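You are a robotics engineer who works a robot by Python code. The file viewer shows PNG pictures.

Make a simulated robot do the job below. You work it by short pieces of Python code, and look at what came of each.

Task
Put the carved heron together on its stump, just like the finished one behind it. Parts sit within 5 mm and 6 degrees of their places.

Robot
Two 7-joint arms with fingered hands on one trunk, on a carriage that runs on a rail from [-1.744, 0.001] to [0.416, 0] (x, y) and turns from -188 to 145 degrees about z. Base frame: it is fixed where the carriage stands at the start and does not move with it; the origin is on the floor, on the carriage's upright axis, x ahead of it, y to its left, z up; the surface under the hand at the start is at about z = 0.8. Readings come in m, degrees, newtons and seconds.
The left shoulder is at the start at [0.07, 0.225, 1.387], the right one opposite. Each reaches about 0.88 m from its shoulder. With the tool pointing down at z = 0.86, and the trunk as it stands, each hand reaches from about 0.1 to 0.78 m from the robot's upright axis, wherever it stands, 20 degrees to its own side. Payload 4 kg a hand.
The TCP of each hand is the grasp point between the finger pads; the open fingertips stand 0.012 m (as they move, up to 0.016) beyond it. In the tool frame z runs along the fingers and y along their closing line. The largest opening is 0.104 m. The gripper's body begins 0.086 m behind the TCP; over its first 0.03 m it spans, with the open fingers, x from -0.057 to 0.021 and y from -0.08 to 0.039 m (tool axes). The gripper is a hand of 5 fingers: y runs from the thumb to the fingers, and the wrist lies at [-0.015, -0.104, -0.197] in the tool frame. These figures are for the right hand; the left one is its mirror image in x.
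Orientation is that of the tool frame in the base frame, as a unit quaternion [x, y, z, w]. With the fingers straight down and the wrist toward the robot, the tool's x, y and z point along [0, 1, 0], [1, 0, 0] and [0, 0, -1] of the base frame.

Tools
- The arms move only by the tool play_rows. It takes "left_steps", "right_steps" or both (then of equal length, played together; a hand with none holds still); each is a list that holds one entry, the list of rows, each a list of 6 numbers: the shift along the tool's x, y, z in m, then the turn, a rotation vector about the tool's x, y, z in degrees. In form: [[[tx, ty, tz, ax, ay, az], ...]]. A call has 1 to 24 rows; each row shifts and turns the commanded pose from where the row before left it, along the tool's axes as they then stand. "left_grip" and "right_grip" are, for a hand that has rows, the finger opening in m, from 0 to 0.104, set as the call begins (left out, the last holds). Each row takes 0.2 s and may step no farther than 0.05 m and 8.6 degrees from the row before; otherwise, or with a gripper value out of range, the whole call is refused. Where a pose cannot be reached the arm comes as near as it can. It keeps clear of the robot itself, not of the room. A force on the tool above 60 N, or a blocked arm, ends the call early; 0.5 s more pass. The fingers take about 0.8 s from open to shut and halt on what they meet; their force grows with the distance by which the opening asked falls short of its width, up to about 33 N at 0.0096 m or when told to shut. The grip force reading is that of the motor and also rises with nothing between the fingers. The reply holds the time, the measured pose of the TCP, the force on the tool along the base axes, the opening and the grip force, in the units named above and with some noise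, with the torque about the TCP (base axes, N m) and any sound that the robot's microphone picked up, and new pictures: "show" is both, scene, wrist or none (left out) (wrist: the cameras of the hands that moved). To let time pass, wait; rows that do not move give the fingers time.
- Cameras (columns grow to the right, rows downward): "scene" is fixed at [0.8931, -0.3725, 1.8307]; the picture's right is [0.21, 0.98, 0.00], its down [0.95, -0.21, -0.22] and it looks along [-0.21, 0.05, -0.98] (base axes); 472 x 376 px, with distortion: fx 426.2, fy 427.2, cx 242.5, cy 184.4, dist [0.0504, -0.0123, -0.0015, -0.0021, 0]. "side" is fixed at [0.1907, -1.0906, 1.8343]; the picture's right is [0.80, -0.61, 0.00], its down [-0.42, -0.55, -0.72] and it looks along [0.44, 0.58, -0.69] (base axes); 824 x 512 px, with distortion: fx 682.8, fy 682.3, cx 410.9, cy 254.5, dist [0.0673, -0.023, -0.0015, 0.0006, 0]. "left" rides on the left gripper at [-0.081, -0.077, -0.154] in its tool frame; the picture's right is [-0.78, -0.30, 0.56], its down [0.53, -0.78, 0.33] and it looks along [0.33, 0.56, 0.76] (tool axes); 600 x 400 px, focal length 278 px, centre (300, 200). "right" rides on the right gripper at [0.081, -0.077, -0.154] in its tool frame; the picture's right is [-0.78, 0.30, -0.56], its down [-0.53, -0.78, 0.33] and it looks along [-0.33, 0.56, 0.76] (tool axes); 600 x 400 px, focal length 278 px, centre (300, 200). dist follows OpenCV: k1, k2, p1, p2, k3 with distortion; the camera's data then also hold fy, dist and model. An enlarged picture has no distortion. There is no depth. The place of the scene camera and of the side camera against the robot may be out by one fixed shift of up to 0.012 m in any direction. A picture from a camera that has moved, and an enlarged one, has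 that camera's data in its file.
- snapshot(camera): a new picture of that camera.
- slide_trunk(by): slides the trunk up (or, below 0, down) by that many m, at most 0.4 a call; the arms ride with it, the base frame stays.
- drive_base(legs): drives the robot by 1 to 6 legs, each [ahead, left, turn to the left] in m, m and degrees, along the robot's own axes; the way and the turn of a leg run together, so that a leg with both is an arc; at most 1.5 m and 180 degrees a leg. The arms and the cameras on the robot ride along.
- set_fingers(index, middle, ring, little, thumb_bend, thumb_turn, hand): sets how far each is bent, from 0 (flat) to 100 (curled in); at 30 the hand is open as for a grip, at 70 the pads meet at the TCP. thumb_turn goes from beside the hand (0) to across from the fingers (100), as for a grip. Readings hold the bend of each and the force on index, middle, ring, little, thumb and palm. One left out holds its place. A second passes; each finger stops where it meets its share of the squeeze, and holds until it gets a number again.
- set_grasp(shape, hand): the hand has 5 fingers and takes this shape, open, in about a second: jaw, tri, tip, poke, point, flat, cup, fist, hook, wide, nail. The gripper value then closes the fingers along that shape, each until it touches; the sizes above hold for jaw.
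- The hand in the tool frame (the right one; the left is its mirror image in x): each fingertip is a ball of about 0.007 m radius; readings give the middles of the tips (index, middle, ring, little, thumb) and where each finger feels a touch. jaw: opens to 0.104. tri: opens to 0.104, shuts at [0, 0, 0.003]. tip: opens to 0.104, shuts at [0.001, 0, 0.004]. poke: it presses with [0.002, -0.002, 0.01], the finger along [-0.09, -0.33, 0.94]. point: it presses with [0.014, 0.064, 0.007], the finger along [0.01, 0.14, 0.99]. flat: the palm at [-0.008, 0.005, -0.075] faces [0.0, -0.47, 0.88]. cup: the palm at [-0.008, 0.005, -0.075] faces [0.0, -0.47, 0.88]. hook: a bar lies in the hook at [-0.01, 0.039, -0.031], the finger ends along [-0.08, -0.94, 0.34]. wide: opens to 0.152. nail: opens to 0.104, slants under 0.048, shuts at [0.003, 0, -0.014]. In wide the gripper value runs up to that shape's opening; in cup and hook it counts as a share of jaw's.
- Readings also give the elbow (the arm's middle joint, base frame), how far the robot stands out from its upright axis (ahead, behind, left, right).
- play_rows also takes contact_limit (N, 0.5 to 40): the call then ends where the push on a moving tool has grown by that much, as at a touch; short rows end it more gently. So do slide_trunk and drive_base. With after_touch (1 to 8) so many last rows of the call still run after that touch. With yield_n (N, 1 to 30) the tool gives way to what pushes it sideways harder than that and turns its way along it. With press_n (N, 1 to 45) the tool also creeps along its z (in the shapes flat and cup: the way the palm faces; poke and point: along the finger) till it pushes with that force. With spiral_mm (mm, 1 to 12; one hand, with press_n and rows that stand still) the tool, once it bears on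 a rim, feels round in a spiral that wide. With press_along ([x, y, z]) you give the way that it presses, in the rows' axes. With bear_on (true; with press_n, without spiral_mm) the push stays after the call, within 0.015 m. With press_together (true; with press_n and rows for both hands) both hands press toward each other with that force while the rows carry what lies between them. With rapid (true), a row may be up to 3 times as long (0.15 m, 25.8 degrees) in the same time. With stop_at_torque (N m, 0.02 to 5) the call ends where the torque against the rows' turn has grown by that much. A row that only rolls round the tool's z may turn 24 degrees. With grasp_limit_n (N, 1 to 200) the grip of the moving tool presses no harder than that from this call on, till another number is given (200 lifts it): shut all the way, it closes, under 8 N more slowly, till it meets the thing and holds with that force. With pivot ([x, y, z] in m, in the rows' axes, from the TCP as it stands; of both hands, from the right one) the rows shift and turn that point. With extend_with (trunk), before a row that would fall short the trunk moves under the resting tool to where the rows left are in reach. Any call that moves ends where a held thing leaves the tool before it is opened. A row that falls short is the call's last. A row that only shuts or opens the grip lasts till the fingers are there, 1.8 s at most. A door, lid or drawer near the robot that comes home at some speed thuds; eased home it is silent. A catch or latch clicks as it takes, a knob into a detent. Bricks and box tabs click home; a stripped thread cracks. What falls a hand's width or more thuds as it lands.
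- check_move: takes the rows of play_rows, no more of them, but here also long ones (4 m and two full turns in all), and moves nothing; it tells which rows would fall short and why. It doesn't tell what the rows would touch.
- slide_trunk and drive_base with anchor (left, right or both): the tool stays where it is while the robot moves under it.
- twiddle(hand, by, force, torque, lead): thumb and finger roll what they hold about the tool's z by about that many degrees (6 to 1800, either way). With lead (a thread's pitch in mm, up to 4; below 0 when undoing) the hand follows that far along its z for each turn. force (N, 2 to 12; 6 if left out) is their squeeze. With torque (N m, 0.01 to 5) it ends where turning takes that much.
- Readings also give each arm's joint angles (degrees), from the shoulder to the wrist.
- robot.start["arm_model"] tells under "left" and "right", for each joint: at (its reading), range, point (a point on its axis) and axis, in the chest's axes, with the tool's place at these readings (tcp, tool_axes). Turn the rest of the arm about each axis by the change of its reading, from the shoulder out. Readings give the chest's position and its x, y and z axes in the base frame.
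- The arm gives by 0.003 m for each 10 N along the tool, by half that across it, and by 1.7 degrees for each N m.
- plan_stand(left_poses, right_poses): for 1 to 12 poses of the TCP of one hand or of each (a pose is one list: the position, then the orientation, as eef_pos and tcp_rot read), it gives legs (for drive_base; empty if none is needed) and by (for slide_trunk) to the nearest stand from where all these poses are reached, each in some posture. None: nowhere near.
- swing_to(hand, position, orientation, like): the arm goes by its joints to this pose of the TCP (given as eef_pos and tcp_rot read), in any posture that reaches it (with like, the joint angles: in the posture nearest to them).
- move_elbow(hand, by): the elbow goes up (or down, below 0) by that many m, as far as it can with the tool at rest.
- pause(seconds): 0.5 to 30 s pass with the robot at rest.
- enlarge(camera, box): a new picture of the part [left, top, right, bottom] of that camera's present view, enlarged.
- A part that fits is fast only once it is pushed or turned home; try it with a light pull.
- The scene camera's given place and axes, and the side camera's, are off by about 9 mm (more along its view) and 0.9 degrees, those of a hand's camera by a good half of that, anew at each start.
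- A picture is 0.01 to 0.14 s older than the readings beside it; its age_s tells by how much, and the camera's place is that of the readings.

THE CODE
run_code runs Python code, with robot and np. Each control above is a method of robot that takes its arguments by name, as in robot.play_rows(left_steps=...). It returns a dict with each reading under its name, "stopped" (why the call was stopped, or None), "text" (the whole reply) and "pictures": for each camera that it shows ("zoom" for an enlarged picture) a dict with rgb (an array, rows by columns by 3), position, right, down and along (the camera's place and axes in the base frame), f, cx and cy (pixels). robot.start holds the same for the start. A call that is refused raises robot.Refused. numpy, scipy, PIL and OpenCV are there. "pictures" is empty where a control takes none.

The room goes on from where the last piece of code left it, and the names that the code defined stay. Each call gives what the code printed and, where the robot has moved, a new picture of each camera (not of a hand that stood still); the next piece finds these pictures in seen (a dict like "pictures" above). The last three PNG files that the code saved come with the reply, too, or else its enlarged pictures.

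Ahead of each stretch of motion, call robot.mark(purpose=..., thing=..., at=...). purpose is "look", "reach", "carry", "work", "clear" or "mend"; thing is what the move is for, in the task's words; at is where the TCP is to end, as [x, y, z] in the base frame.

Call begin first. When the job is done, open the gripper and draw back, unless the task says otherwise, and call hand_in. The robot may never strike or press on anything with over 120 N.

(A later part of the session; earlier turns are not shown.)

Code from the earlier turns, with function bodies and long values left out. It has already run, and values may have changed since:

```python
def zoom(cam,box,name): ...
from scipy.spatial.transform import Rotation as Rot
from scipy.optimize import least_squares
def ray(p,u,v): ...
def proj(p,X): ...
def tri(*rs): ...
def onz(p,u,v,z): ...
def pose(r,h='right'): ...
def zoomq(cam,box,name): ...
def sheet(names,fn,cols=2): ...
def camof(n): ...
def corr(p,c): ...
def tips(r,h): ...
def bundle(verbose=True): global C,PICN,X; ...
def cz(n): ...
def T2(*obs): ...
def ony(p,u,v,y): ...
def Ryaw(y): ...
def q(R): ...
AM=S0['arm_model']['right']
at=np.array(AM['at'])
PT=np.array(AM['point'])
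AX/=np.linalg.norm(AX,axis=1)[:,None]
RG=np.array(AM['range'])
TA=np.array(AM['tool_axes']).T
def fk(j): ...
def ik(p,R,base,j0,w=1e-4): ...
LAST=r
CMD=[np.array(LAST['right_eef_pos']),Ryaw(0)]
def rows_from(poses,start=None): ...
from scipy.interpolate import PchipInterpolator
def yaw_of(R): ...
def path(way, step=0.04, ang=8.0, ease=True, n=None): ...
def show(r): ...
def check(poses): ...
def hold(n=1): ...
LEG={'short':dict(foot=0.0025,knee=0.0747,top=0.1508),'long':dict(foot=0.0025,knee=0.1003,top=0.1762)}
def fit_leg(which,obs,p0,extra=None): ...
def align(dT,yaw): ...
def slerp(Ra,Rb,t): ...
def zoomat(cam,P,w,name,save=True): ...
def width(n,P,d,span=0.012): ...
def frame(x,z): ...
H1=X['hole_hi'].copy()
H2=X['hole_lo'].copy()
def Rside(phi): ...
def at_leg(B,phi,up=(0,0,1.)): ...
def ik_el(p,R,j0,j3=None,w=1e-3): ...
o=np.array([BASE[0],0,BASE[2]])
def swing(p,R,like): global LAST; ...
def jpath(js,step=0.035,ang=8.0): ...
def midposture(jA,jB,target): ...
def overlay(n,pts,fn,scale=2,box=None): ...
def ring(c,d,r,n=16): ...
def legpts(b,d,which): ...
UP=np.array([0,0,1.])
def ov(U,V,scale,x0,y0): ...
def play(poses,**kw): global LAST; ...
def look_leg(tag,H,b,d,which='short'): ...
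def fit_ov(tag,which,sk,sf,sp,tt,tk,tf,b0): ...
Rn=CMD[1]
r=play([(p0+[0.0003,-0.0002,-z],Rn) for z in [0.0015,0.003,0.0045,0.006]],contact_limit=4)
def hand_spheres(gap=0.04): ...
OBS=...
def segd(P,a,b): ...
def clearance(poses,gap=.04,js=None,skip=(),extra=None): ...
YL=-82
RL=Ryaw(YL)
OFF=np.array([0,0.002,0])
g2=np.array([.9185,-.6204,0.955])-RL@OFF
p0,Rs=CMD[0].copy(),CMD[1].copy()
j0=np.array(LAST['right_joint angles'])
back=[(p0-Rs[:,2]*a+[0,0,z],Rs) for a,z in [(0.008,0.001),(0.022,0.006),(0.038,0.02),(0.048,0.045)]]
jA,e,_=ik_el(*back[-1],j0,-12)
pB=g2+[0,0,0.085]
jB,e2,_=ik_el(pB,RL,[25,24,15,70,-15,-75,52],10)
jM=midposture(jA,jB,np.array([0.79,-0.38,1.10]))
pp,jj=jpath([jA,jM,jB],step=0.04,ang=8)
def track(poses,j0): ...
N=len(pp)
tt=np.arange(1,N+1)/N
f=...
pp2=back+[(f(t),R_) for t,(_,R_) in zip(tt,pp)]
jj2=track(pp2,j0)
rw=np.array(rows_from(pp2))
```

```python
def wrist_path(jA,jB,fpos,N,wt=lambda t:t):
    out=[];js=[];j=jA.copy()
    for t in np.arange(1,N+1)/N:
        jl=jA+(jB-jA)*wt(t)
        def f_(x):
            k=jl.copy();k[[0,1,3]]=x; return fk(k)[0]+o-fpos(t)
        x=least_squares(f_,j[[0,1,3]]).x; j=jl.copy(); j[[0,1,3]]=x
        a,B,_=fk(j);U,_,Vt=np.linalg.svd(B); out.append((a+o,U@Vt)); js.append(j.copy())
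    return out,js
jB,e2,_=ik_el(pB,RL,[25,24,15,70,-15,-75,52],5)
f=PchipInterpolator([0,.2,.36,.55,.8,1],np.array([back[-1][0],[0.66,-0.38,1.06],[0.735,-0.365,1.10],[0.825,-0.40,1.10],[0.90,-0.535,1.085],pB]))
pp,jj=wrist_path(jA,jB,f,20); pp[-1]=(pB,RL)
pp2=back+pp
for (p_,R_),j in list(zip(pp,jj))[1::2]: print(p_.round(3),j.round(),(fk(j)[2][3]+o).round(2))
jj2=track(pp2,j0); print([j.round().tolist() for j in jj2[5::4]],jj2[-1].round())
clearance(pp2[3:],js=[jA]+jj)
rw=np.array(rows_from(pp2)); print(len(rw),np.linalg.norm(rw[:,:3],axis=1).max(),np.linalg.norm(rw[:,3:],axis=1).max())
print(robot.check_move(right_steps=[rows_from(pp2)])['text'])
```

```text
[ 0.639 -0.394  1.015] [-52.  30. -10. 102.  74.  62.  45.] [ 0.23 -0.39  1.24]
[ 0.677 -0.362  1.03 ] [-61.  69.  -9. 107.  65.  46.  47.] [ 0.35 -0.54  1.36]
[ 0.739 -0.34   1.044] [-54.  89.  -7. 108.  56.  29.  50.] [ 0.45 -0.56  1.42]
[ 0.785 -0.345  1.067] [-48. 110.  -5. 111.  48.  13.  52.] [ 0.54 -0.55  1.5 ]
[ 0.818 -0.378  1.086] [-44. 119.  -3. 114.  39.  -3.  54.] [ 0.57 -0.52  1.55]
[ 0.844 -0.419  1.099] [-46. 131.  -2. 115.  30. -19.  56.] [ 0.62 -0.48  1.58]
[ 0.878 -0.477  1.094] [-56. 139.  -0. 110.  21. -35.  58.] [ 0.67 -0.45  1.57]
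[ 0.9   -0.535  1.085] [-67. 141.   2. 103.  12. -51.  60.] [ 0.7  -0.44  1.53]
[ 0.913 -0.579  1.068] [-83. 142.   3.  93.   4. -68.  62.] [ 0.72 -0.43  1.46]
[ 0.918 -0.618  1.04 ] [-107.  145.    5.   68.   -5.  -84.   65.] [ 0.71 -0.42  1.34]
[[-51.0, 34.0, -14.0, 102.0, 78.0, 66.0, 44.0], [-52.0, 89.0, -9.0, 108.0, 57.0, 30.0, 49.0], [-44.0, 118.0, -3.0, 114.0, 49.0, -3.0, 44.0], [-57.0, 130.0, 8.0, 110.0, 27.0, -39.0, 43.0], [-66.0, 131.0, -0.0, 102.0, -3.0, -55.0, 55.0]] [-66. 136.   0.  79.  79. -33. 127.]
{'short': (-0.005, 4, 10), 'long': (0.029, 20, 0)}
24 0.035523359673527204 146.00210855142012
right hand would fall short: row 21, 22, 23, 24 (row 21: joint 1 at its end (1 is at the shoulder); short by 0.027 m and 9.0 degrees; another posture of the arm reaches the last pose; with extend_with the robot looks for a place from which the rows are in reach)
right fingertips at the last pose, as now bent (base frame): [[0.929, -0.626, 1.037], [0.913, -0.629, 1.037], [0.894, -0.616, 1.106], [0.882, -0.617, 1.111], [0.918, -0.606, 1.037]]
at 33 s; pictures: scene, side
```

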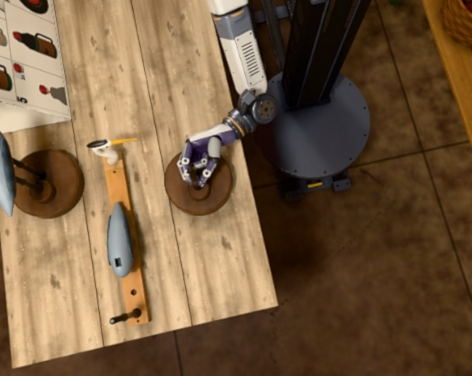

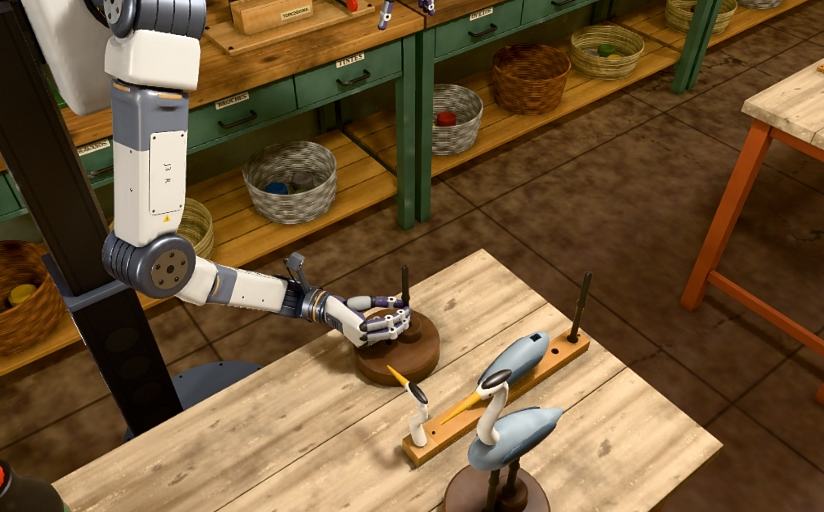

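```python
from scipy.interpolate import BSpline
def fkv(J):
    n=len(J); R=np.tile(np.eye(3),(n,1,1)); t=np.zeros((n,3)); pts=[]
    for i in range(7):
        pts.append(R@PT[i]+t)
        Ri=Rot.from_rotvec(np.outer(np.radians(J[:,i]-at[i]),AX[i])).as_matrix()
        t=np.einsum('nij,nj->ni',R,PT[i]-Ri@PT[i])+t; R=R@Ri
    return R@np.array(AM['tcp'])+t+o,R@TA,np.stack(pts,1)+o
def opt_path(jA,jB,gap=.04,margin=.035,K=5,N=30,skip=(),extra=None):
    S,rr=hand_spheres(gap)
    if extra is not None: S=np.vstack([S,extra[0]]); rr=np.r_[rr,extra[1]]
    n=K+2; kn=np.r_[[0]*3,np.linspace(0,1,n-2),[1]*3]; ts=np.linspace(0,1,N)
    Bm=BSpline.design_matrix(ts,kn,3).toarray()
    gr=np.array([kn[i+1:i+4].mean() for i in range(n)])
    x0=(jA+np.outer(gr,jB-jA))[1:-1]
    def J_(x): return Bm@np.vstack([jA,x.reshape(K,7),jB])
    rall=np.r_[rr,[.07]+[.048]*5]
    def f(x):
        J=J_(x); p,R,pts=fkv(J)
        P=np.concatenate([np.einsum('nij,sj->nsi',R,S)+p[:,None],pts[:,3:4]+(pts[:,5:6]-pts[:,3:4])*np.linspace(0,1,6)[None,:,None]],1)
        out=[0.004*np.diff(J,axis=0).ravel(),0.03*np.diff(J,2,axis=0).ravel(),3*np.diff(p,axis=0).ravel(),25*np.diff(p,2,axis=0).ravel()]
        mg=(margin*np.clip(np.minimum(ts,1-ts)*8+.3,0,1))[:,None]
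        for k,(a,b_,ro) in OBS.items():
            if k in skip: continue
            d_=segd(P.reshape(-1,3),a,b_).reshape(N,-1)-rall-ro
            out.append(25*np.maximum(0,mg-d_).ravel())
        out.append(25*np.maximum(0,.83+rall-P[:,:,2]).ravel())
        out.append(3*np.maximum(0,pts[:,3,1]+0.27)); out.append(0.01*np.maximum(0,J[:,1]-40)); out.append(0.01*np.maximum(0,J[:,3]-125))
        return np.concatenate(out)
    s=least_squares(f,x0.ravel(),x_scale=10,max_nfev=60)
    ts2=np.linspace(0,1,400); J=BSpline.design_matrix(ts2,kn,3).toarray()@np.vstack([jA,s.x.reshape(K,7),jB])
    return J
def resample(J,step=.04,ang=8.2):
    p,R,_=fkv(J); U,_,Vt=np.linalg.svd(R); R=U@Vt
    d=np.maximum(np.linalg.norm(np.diff(p,axis=0),axis=1)/step,np.degrees((Rot.from_matrix(R[:-1]).inv()*Rot.from_matrix(R[1:])).magnitude())/ang)
    c=np.r_[0,np.cumsum(d)]; N=int(np.ceil(c[-1]))
    idx=[int(np.argmin(abs(c-c[-1]*k/N))) for k in range(1,N+1)]
    return [(p[i],R[i]) for i in idx],[J[i] for i in idx]
back=[(p0-Rs[:,2]*a+[0,0,z],Rs) for a,z in [(0.008,0.001),(0.024,0.006),(0.04,0.02)]]
jA,e,_=ik_el(*back[-1],j0,-12)
J=opt_path(jA,jB)
pp,jj=resample(J); pp[-1]=(pB,RL); pp2=back+pp
for (p_,R_),j in list(zip(pp,jj))[::2]: print(p_.round(3),j.round(),(fk(j)[2][3]+o).round(2))
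clearance(pp,js=jj)
rw=np.array(rows_from(pp2)); print(len(rw),np.linalg.norm(rw[:,:3],axis=1).max(),np.linalg.norm(rw[:,3:],axis=1).max())
print(robot.check_move(right_steps=[rows_from(pp2[-24:])])['text'])
```

```text
[ 0.643 -0.381  0.941] [-36.  10. -11.  85.  76.  72.  46.] [ 0.26 -0.28  1.16]
[ 0.67 -0.33  0.97] [-42.   8.  -8.  94.  63.  56.  45.] [ 0.24 -0.27  1.18]
[ 0.711 -0.306  0.995] [-43.   7.  -1. 102.  51.  37.  44.] [ 0.23 -0.27  1.18]
[ 0.753 -0.306  1.015] [-41.   8.   6. 108.  41.  18.  43.] [ 0.24 -0.28  1.18]
[ 0.792 -0.325  1.027] [-36.  11.  13. 113.  32.  -3.  44.] [ 0.27 -0.29  1.16]
[ 0.831 -0.37   1.036] [-27.  16.  18. 115.  24. -27.  46.] [ 0.32 -0.32  1.14]
[ 0.863 -0.434  1.041] [-15.  22.  19. 112.  15. -51.  50.] [ 0.39 -0.36  1.13]
[ 0.885 -0.497  1.042] [ -2.  27.  17. 103.   8. -68.  54.] [ 0.45 -0.39  1.14]
[ 0.903 -0.558  1.041] [ 11.  32.  12.  89.   2. -79.  59.] [ 0.52 -0.41  1.16]
[ 0.918 -0.618  1.04 ] [ 26.  34.   5.  68.  -5. -84.  65.] [ 0.59 -0.42  1.2 ]
{'short': (0.028, 0, 0), 'long': (0.022, 17, 1)}
22 0.0381771531180763 8.231718690987016
every row is in reach
right fingertips at the last pose, as now bent (base frame): [[0.93, -0.626, 1.037], [0.913, -0.629, 1.037], [0.894, -0.616, 1.106], [0.882, -0.617, 1.111], [0.919, -0.606, 1.037]]
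at 33 s; pictures: scene, side
```

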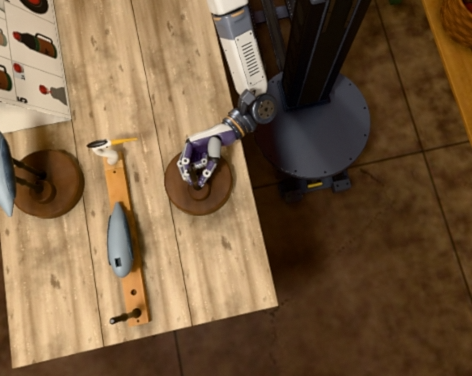

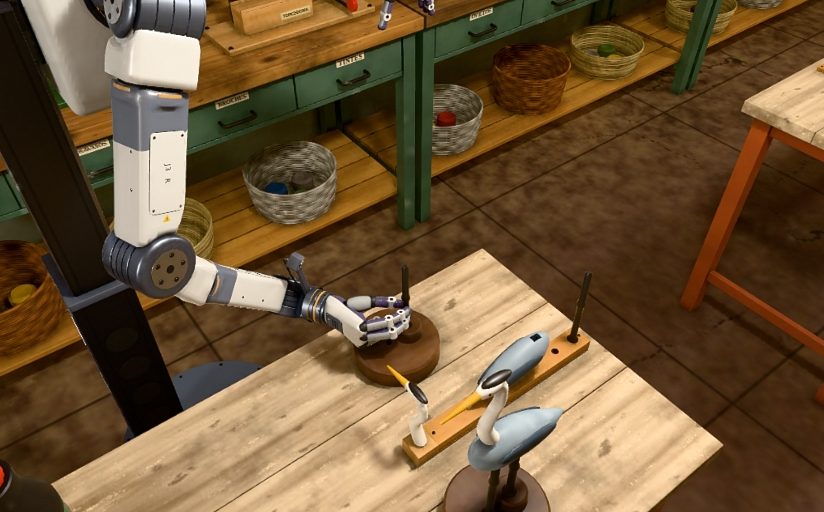

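```python
alt=[ik_el(p_,R_,j,j[2]-25)[0] for (p_,R_),j in zip(pp,jj)]; clearance(pp,js=alt)
robot.mark(purpose='clear',thing='short leg of the heron',at=back[-1][0].tolist())
r=play(hold(1),right_grip=0.04)
r=play(back)
assert not r['stopped']
robot.mark(purpose='reach',thing='long leg of the heron',at=g2.tolist())
r=play(pp); print(r['right_fingertips'],CMD[0]-pose(r)[0])
zoomat('right',np.array([.9185,-.62,.95]),160,'r17_leg'); zoomat('side',H1+[0,0,.06],200,'s_st17')
```

```text
{'short': (0.028, 0, 0), 'long': (0.022, 17, 1)}
t 34.7 stop None | pos [ 0.6731 -0.4303  0.9068] yaw -111.6 z-axis [ 0.9297 -0.3682  0.0095] | F [-0.1, 1.2, 0.4] T [0.0, 0.03, -0.01]
   gap 0.0411 ff [0.0, 0.1, 0.0, 0.0, 0.1, 0.0] j [-25.2, 12.7, -12.5, 71.4, 83.2, 76.0, 48.2] elbow [0.3227, -0.2956, 1.1339]
    ["right joints allow a turn about the tool's z of: [240.0, -280.0]"]
t 35.9 stop None | pos [ 0.635  -0.4144  0.9278] yaw -111.7 z-axis [ 0.9292 -0.3695  0.0064] | F [-0.3, 1.3, -0.4] T [-0.03, -0.03, -0.01]
   gap 0.0411 ff [0.0, 0.0, 0.0, 0.0, 0.1, 0.0] j [-32.4, 12.3, -12.4, 79.1, 82.1, 77.7, 46.9] elbow [0.2821, -0.2948, 1.1511]
    ["right joints allow a turn about the tool's z of: [100.0, -280.0]"]
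t 40.7 stop None | pos [ 0.9203 -0.617   1.041 ] yaw -82.1 z-axis [-0.0041  0.0017 -1.    ] | F [0.3, 0.0, 0.3] T [0.0, 0.0, -0.02]
   gap 0.0411 ff [0.1, 0.0, 0.0, 0.1, 0.0, 0.0] j [28.8, 23.9, 20.1, 68.0, -20.0, -81.5, 53.5] elbow [0.6146, -0.3697, 1.1851]
    ["right joints allow a turn about the tool's z of: [50.0, -120.0]"]
[[0.0083, 0.027, 0.0044], [-0.0085, 0.0271, 0.003], [-0.025, -0.0068, -0.0552], [-0.036, -0.0089, -0.0628], [-0.0001, -0.028, 0.0023]] [-0.0021 -0.0014 -0.001 ]
r17_leg 1042.2 502.5 -66.2 (400, 600, 3)
s_st17 2814.3 432.0 59.8 (511, 824, 3)
at 41 s; pictures: scene, right, side, r17_leg.png, s_st17.png
```

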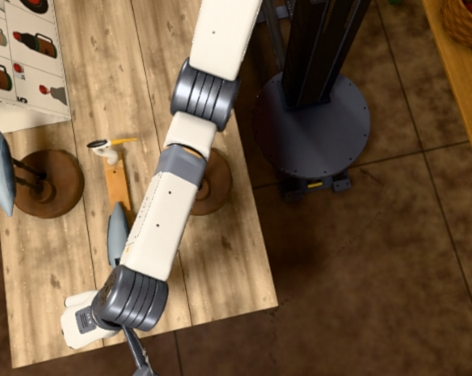

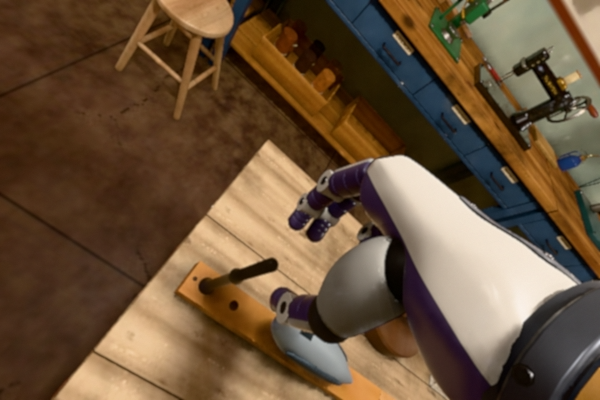

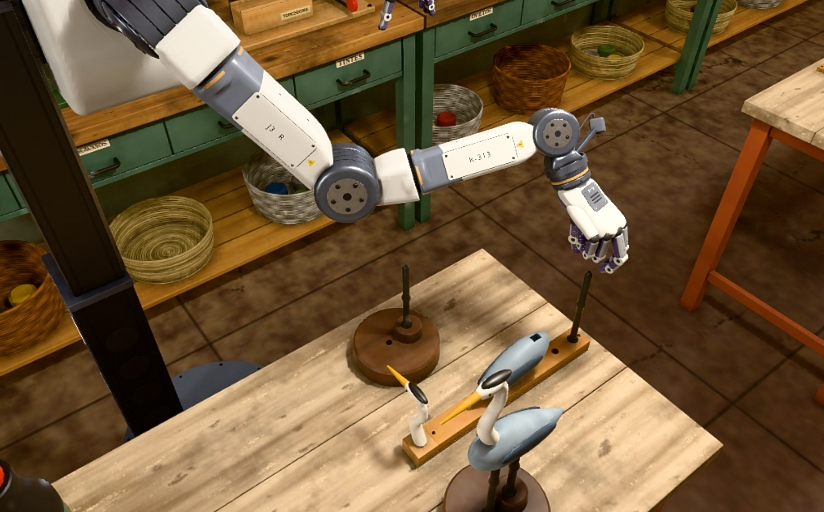

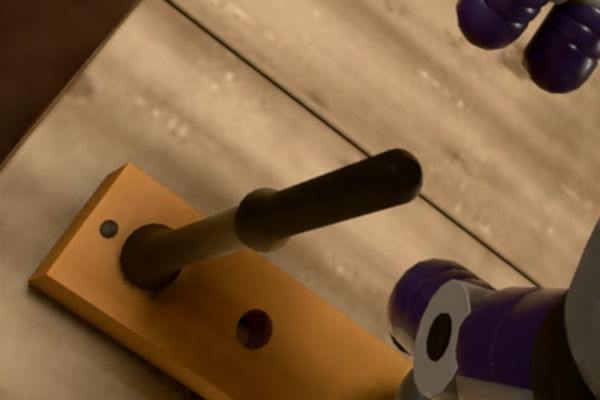

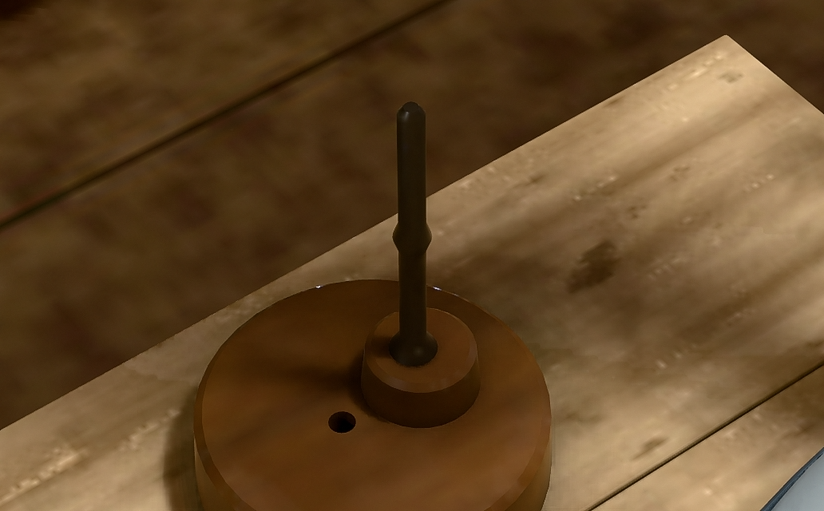

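```python
print(proj(cz('r17_leg'),X['long_top']),proj(cz('r17_leg'),X['screw1']),proj(cz('s_st17'),H2))
pm,Rm=pose(LAST)
top=onz(cz('r17_leg'),405,173,1.0044); print('top seen',top,'in tool',Rm.T@(top-pm),'screw',onz(cz('r17_leg'),108.5,229,X['screw1'][2])-X['screw1'])
```

```text
[409.6103 165.6476] [113.0605 223.7401] [342.1601 421.7379]
top seen [ 0.9187 -0.6185  1.0044] in tool [-0.0017  0.0013  0.0366] screw [0.0002 0.0022 0.    ]
at 41 s; pictures: none, as the robot has not moved
```

```python
g2=np.array([CMD[0][0],CMD[0][1],0.952])+RL@np.array([-0.0012,-0.0005,0])
robot.mark(purpose='reach',thing='long leg of the heron',at=g2.tolist())
r=play(path([([g2[0],g2[1],1.01],RL),(g2,RL)],step=0.02),right_grip=0.03); print(r['right_fingertips'],CMD[0]-pose(r)[0])
zoomat('right',np.array([.9185,-.62,.95]),200,'r18_leg')
```

```text
t 42.4 stop None | pos [ 0.9168 -0.6168  0.9493] yaw -82.0 z-axis [-0.002  -0.0001 -1.    ] | F [0.5, 0.0, -1.1] T [0.0, 0.0, 0.0]
   gap 0.0285 ff [0.0, 0.0, 0.0, 0.0, 0.1, 0.1] j [27.6, 22.5, 19.6, 54.3, -22.1, -67.6, 60.4] elbow [0.6083, -0.3605, 1.1757]
    ["right joints allow a turn about the tool's z of: [40.0, -100.0]"]
[[0.0079, 0.0226, 0.0044], [-0.0098, 0.0219, 0.0037], [-0.025, -0.0068, -0.0552], [-0.036, -0.0089, -0.0628], [-0.0002, -0.0237, 0.003]] [ 0.0002 -0.0013  0.0027]
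r18_leg 833.8 312.0 48.5 (400, 600, 3)
at 42 s; pictures: scene, right, side, r18_leg.png
```

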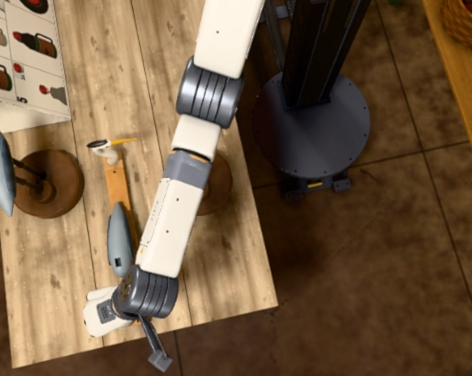

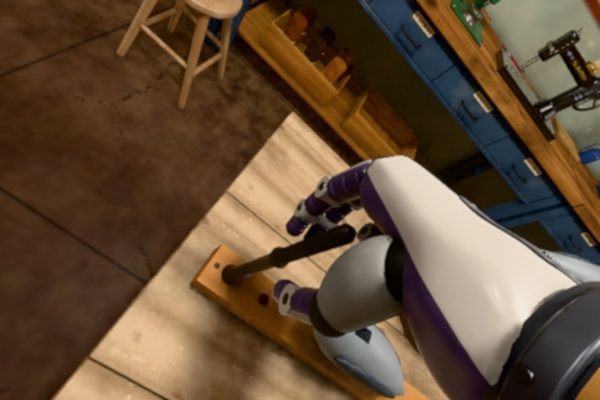

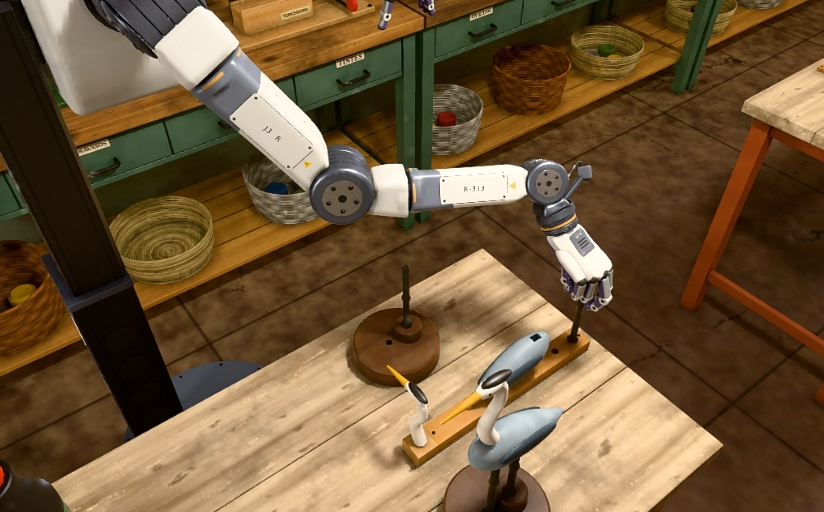

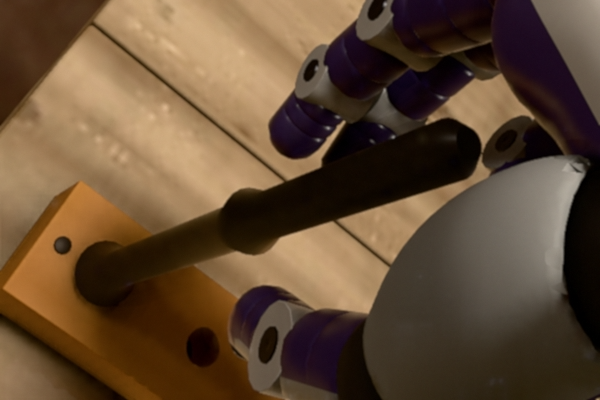

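```python
pm,Rm=pose(LAST); c=cz('r18_leg')
for nm,u,v,z in [('top',464,147,1.0044),('knee',251,221,.9285),('foot',105,273,.8285)]: print(nm,Rm.T@(onz(c,u,v,z)-pm))
r=play(hold(1),right_grip=0.003,grasp_limit_n=7)
print(r['right_fingertips'],r.get('right_touch'),r['right_finger_force'],r.get('right_mean force'))
zoomat('right',np.array([.9185,-.62,.95]),200,'r19_leg')
```

```text
top [ 0.0022  0.0017 -0.0551]
knee [0.002  0.0025 0.0208]
foot [0.0011 0.0035 0.1208]
t 43.9 stop None | pos [ 0.9167 -0.6171  0.9496] yaw -81.9 z-axis [ 0.002   0.0001 -1.    ] | F [-0.1, -0.4, 0.6] T [-0.01, 0.02, 0.03]
   gap 0.0037 ff [3.9, 0.2, 0.0, 0.0, 4.1, 0.0] j [27.6, 22.6, 19.6, 54.4, -22.1, -67.6, 60.4] elbow [0.6088, -0.3643, 1.1756]
    ["right joints allow a turn about the tool's z of: [40.0, -100.0]"]
[[0.0095, 0.008, 0.0054], [-0.0086, 0.0057, 0.0029], [-0.0251, -0.0065, -0.0602], [-0.0362, -0.0075, -0.0665], [-0.0006, -0.0114, 0.0028]] [[0.0057, 0.004, 0.0053], None, None, None, [0.0009, -0.0063, 0.0031]] 4.6 [0.15, 0.0, -0.16]
r19_leg 833.8 312.0 48.5 (400, 600, 3)
at 44 s; pictures: scene, right, side, r19_leg.png
```

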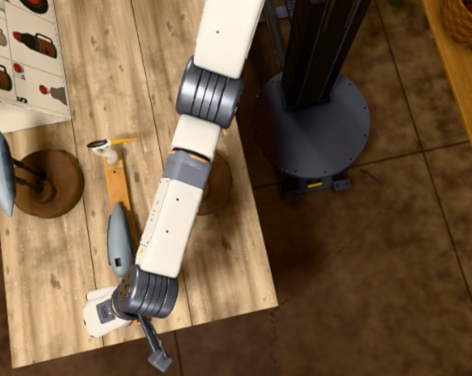

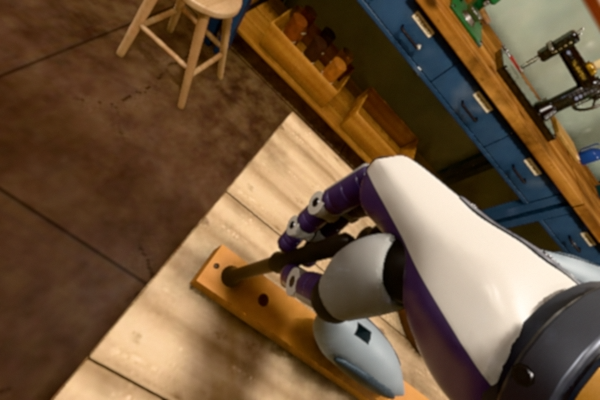

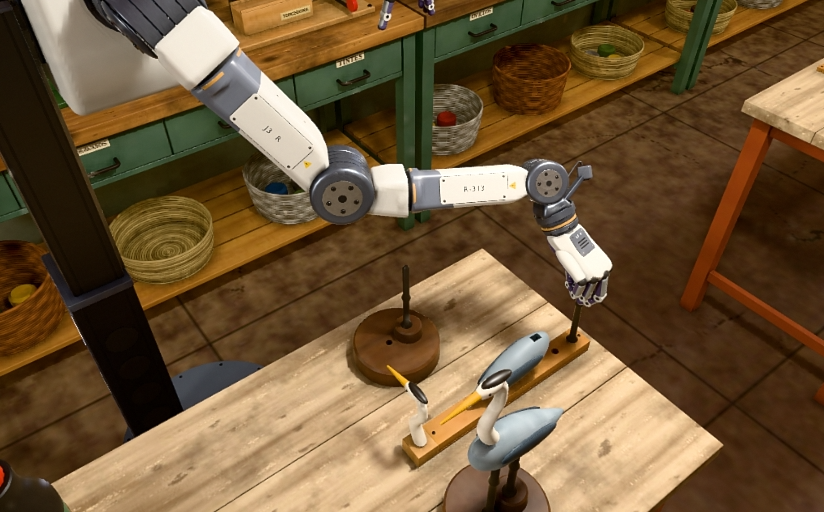

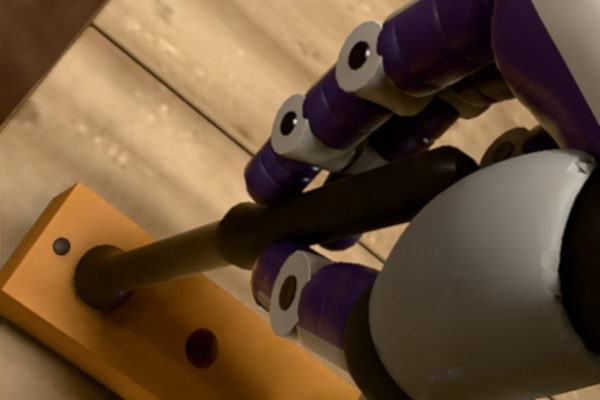

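```python
bd=LAST['right_bend']; print(bd)
r=robot.set_fingers(index=69,middle=69.5,thumb_bend=bd[4]+1.5,hand='right'); LAST=r; show(r)
print(r['right_bend'],r['right_fingertips'],r.get('right_touch'),r['right_finger_force'])
zoomat('right',np.array([.9185,-.62,.95]),200,'r20_leg')
```

```text
[67.0, 71.0, 98.0, 99.0, 67.0, 100.0]
t 44.9 stop None | pos [ 0.9158 -0.6172  0.9526] yaw -81.9 z-axis [ 0.002   0.0001 -1.    ] | F [0.9, -0.2, 0.5] T [-0.04, 0.03, -0.02]
   gap 0.0084 ff [2.1, 0.0, 0.0, 0.0, 2.1, 0.0] j [27.6, 22.5, 19.6, 54.4, -22.1, -67.7, 60.4] elbow [0.6088, -0.3643, 1.1756]
[65.0, 69.0, 100.0, 100.0, 69.0, 100.0] [[0.0095, 0.0109, 0.0052], [-0.01, 0.0083, 0.0045], [-0.0251, -0.0066, -0.0616], [-0.036, -0.0071, -0.0683], [-0.001, -0.0105, 0.0038]] [[0.0056, 0.0066, 0.0054], None, None, None, [0.0019, -0.0041, 0.0042]] 1.6
r20_leg 833.8 309.0 48.5 (400, 600, 3)
at 45 s; pictures: scene, right, side, r20_leg.png
```

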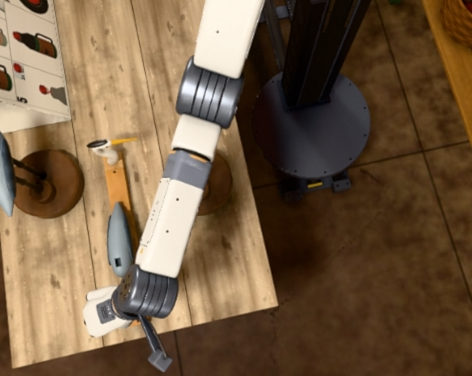

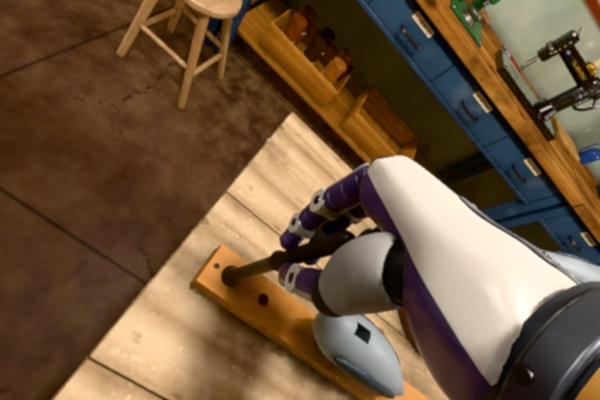

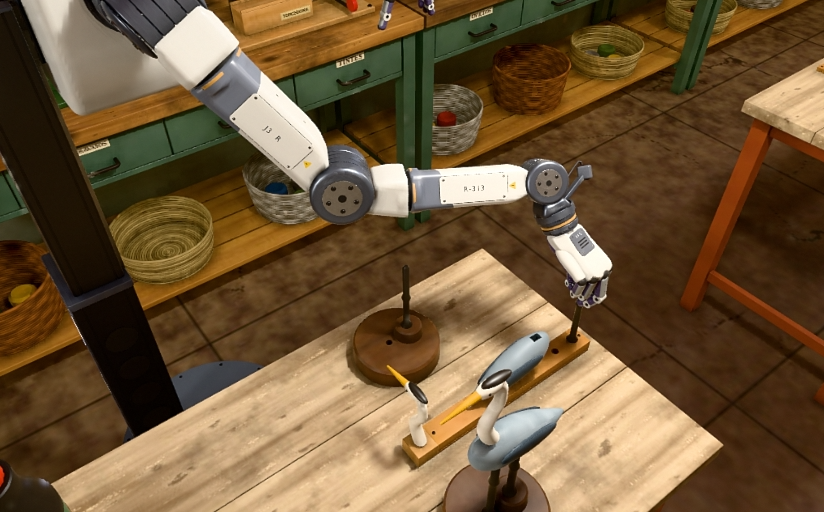

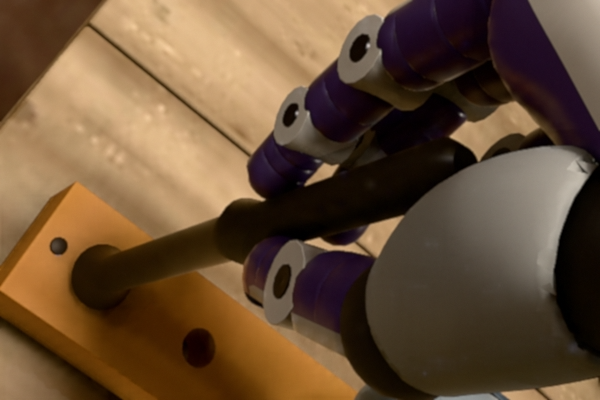

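```python
r=play(hold(1),grasp_limit_n=18)
r=robot.set_fingers(index=70,middle=71,thumb_bend=71,hand='right'); LAST=r; show(r)
print(r['right_bend'],r['right_fingertips'],r.get('right_touch'),r['right_finger_force'])
zoomat('right',np.array([.9185,-.62,.95]),200,'r21_leg')
```

```text
t 45.5 stop None | pos [ 0.9158 -0.6174  0.9521] yaw -81.9 z-axis [ 0.  0. -1.] | F [0.3, -0.1, 0.5] T [-0.01, -0.04, 0.0]
   gap 0.0086 ff [1.6, 0.0, 0.1, 0.0, 1.7, 0.0] j [27.6, 22.5, 19.6, 54.4, -22.1, -67.6, 60.4] elbow [0.6088, -0.3643, 1.1756]
    ["right joints allow a turn about the tool's z of: [40.0, -100.0]"]
t 46.5 stop None | pos [ 0.9159 -0.6174  0.9525] yaw -81.9 z-axis [ 0.002   0.0001 -1.    ] | F [0.4, -0.2, 0.0] T [0.0, -0.02, -0.01]
   gap 0.006 ff [7.3, 1.1, 0.0, 0.0, 7.5, 0.0] j [27.6, 22.6, 19.6, 54.4, -22.1, -67.6, 60.4] elbow [0.6088, -0.3643, 1.1756]
[64.0, 71.0, 100.0, 100.0, 70.0, 100.0] [[0.0069, 0.0117, 0.0067], [-0.0116, 0.0048, 0.0025], [-0.0251, -0.0066, -0.0616], [-0.036, -0.0071, -0.0683], [-0.0005, -0.0089, 0.0044]] [[0.004, 0.0069, 0.0058], [-0.0062, 0.0038, 0.0009], None, None, [0.0, -0.0025, 0.0046]] 7.4
r21_leg 833.8 309.0 45.5 (400, 600, 3)
at 47 s; pictures: scene, side, r21_leg.png
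```

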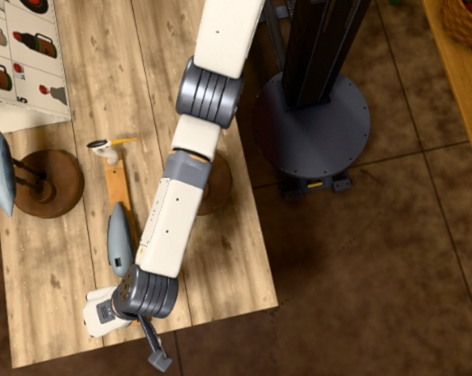

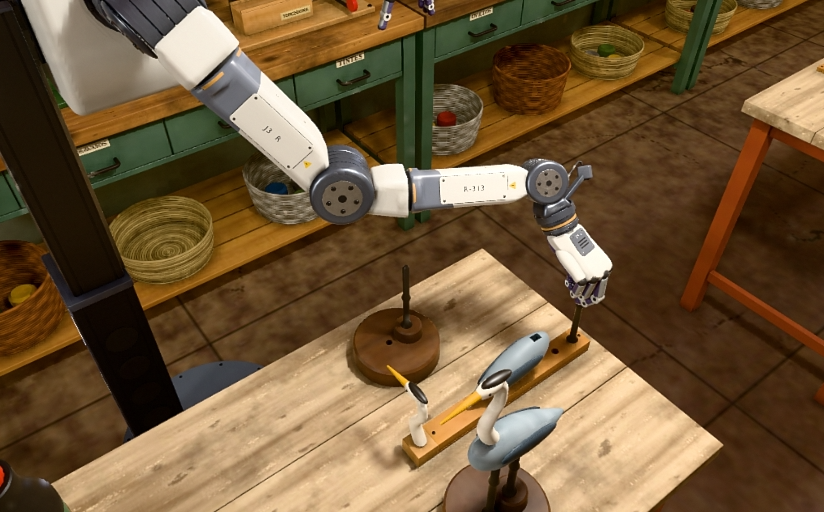

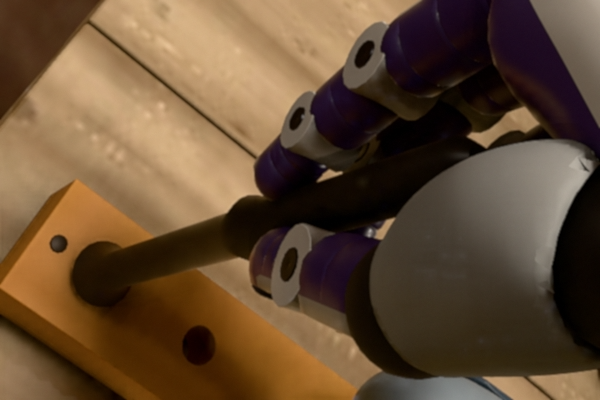

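```python
LEG['long'].update(foot=0.0,knee=0.0985,top=0.1745)
pm,Rm=pose(LAST); c=cz('r21_leg')
ft=Rm.T@(onz(c,102,274,.8285)-pm); kn=Rm.T@(onz(c,252,227,.928)-pm); print('foot',ft,'knee',kn)
p0=CMD[0].copy(); Rs=CMD[1]
robot.mark(purpose='carry',thing='long leg of the heron',at=[H2[0],H2[1],0.965])
r=play([(p0+[0,0,z],Rs) for z in [0.003,0.009,0.018,0.028,0.040,0.052]])
print(r['right_bend'],r['right_fingertips'],r.get('right_touch'))
zoomat('right',np.array([.9185,-.62,.97]),200,'r22_leg'); zoomat('side',np.array([.9185,-.62,.92]),137,'s_leg22')
```

```text
foot [0.0017 0.0024 0.124 ] knee [0.0014 0.0011 0.0245]
t 48.2 stop None | pos [ 0.9166 -0.6165  1.0027] yaw -81.9 z-axis [ 0.002   0.0001 -1.    ] | F [0.8, 1.2, -0.6] T [-0.01, 0.01, 0.01]
   gap 0.006 ff [6.7, 1.1, 0.1, 0.1, 7.1, 0.0] j [27.0, 23.7, 19.2, 64.2, -19.6, -76.6, 56.6] elbow [0.6038, -0.3698, 1.1778]
    ["right joints allow a turn about the tool's z of: [50.0, -120.0]"]
[64.0, 71.0, 100.0, 100.0, 70.0, 100.0] [[0.007, 0.0128, 0.0057], [-0.0122, 0.0037, 0.0016], [-0.0251, -0.0066, -0.0616], [-0.036, -0.0071, -0.0683], [-0.0011, -0.0082, 0.0045]] [[0.0035, 0.0072, 0.0049], [-0.0054, 0.0041, 0.002], None, None, [0.0001, -0.0031, 0.0037]]
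r22_leg 833.8 381.0 18.5 (400, 600, 3)
s_leg22 4110.3 -596.5 -51.1 (511, 824, 3)
at 48 s; pictures: scene, right, side, r22_leg.png, s_leg22.png
```

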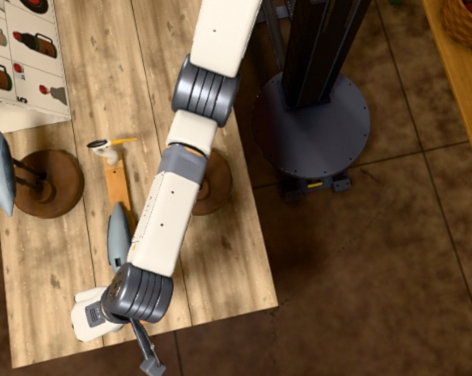

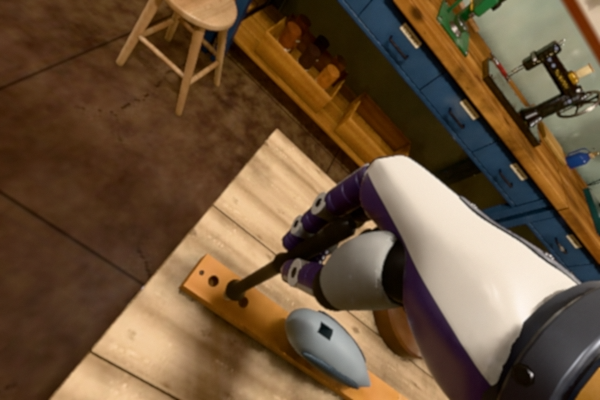

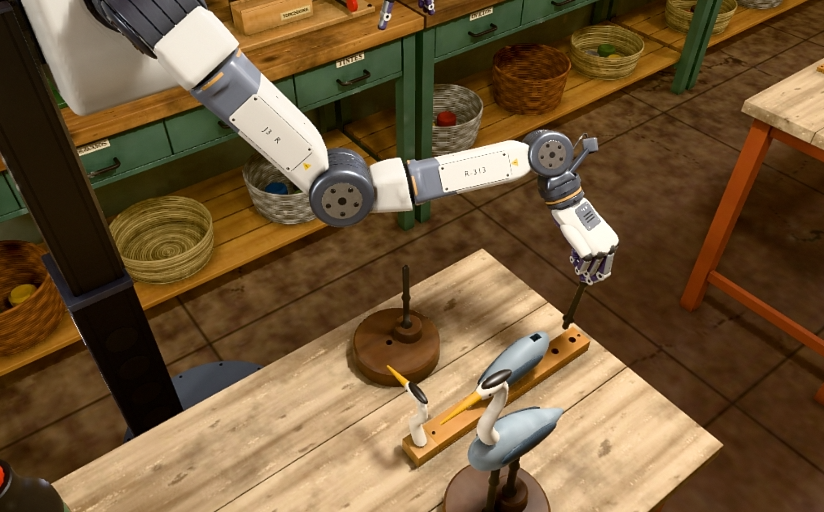

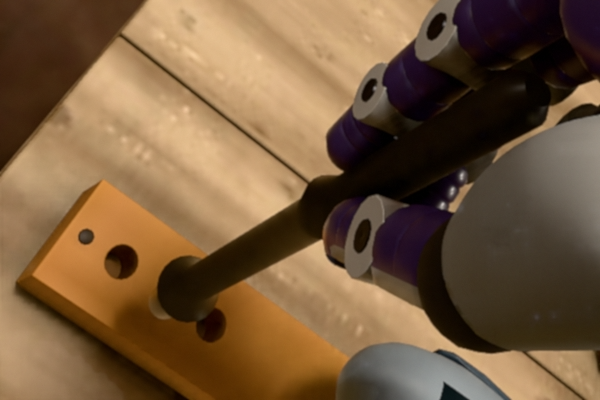

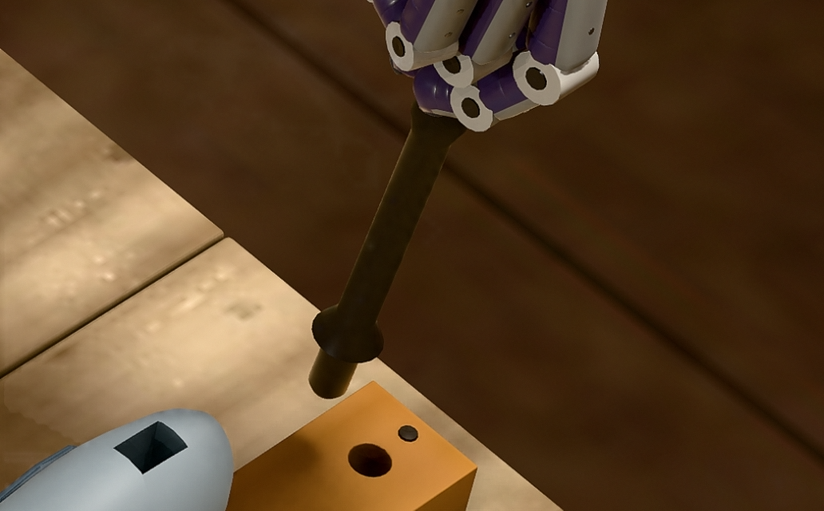

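```python
b,d=fit_leg('long',[('s_leg22','foot',348,334,.0004),('s_leg22',-.022,329,381,.0005),('s_leg22','knee',439,122,.001),('r22_leg','foot',187.5,289,.0004),('r22_leg','top',537,100,.0006),('r22_leg','knee',330,207,.001)],[.91,-.61,.88])
pm,Rm=pose(LAST); print('tool: base',Rm.T@(b-pm),'axis',Rm.T@d,'grip',Rm.T@(b+.12*d-pm))
r=robot.pause(seconds=1.5); LAST=r; show(r); print(r['right_bend'],r['right_fingertips'],r.get('right_touch'))
zoomat('right',np.array([.9185,-.62,.97]),200,'r23_leg'); zoomat('side',np.array([.9185,-.62,.92]),137,'s_leg23')
```

```text
base [ 0.9073 -0.6098  0.8841] lean deg [ 4.1688 -4.6193] res [ 0.3  1.1  0.2  0.7  0.4 -3.  -0.9  0.8  0.8 -0.7  0.8  0.8] sd [0.2906 0.2495 0.4193 0.2494 0.2752]
tool: base [-0.0085 -0.0079  0.1185] axis [ 0.0622  0.0897 -0.994 ] grip [-0.001   0.0028 -0.0007]
t 49.7 stop None | pos [ 0.9171 -0.6166  1.0026] yaw -81.9 z-axis [ 0.002   0.0001 -1.    ] | F [0.5, 0.3, 0.3] T [-0.01, -0.02, -0.01]
   gap 0.006 ff [6.7, 1.1, 0.0, 0.0, 7.1, 0.0] j [27.1, 23.7, 19.2, 64.1, -19.6, -76.6, 56.6] elbow [0.6038, -0.3698, 1.1778]
[64.0, 71.0, 100.0, 100.0, 70.0, 100.0] [[0.007, 0.0128, 0.0057], [-0.0122, 0.0037, 0.0016], [-0.0251, -0.0066, -0.0616], [-0.036, -0.0071, -0.0683], [-0.0011, -0.0082, 0.0045]] [[0.0045, 0.0078, 0.0052], [-0.0059, 0.0044, 0.0019], None, None, [-0.0001, -0.0024, 0.0041]]
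r23_leg 833.8 381.0 18.5 (400, 600, 3)
s_leg23 4110.3 -596.5 -51.1 (511, 824, 3)
at 50 s; pictures: scene, side, r23_leg.png, s_leg23.png
```

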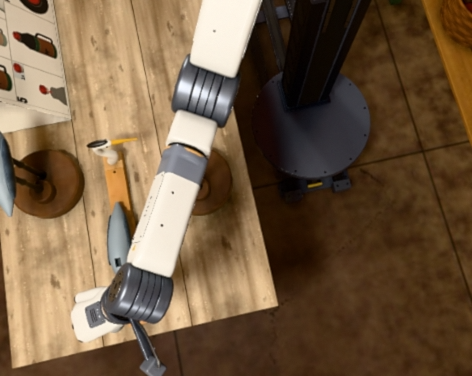

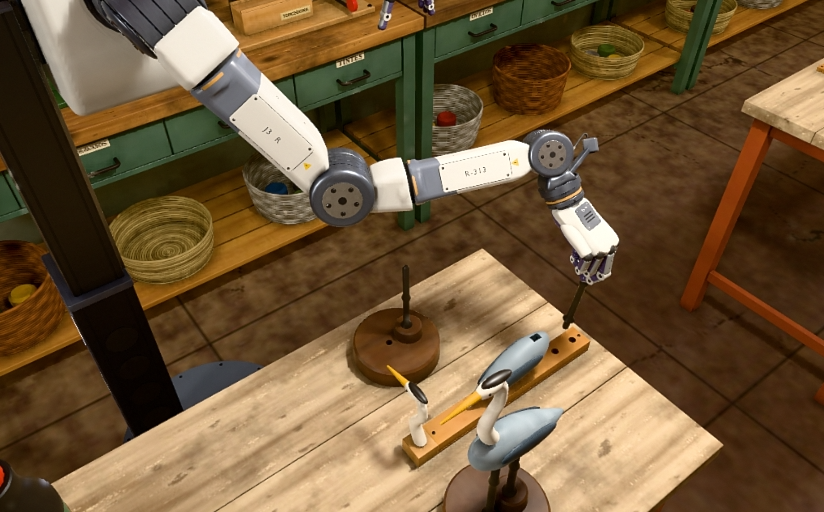

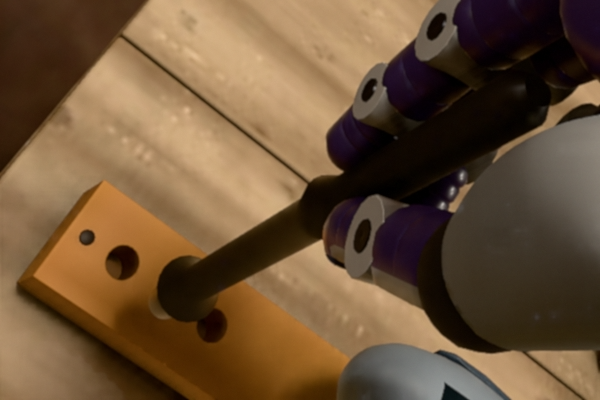

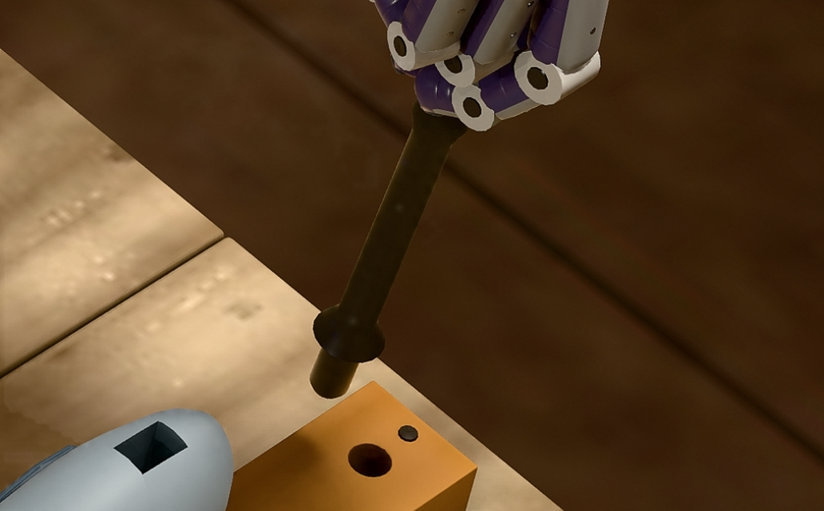

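```python
bT=CMD[1].T@(b-CMD[0]); dT=CMD[1].T@d
def at_top(B,yaw):
    R=align(dT,yaw); return (np.array(B,float)-R@bT,R)
YL=-85
del OBS['long']
pe,Re=at_top(H2+[0,0,0.025+0.012],YL); Rs=CMD[1]
pp=path([([0.875,-0.57,1.06],slerp(Rs,Re,.3)),([0.77,-0.515,1.075],slerp(Rs,Re,.7)),([0.675,-0.485,1.07],Re),(pe+[0,-0.012,0.04],Re),(pe,Re)],step=0.028,ang=5)
ex=(np.array([bT+dT*s_ for s_ in np.linspace(-.02,.17,12)]),np.array([.008]*12))
jj=track(pp,LAST['right_joint angles']); clearance(pp,gap=.008,js=jj,extra=ex); print(jj[-1].round())
fin=[at_top(H2,YL)]; clearance(fin,gap=.03,js=track(fin,jj[-1]))
res=robot.check_move(right_steps=[rows_from(pp+[at_top(H2,YL)])])['text']; print(len(pp),res)
```

```text
{'short': (0.012, 14, 0), 'body': (0.043, 2, 21), 'knob': (0.004, 14, 21)}
[-28.  -4.  20. 130. -31. -82.  66.]
{'short': (0.015, 0, 0)}
15 every row is in reach
right fingertips at the last pose, as now bent (base frame): [[0.649, -0.44, 0.957], [0.629, -0.433, 0.96], [0.611, -0.419, 1.021], [0.599, -0.419, 1.026], [0.639, -0.421, 0.956]]
at 50 s; pictures: scene, side
```

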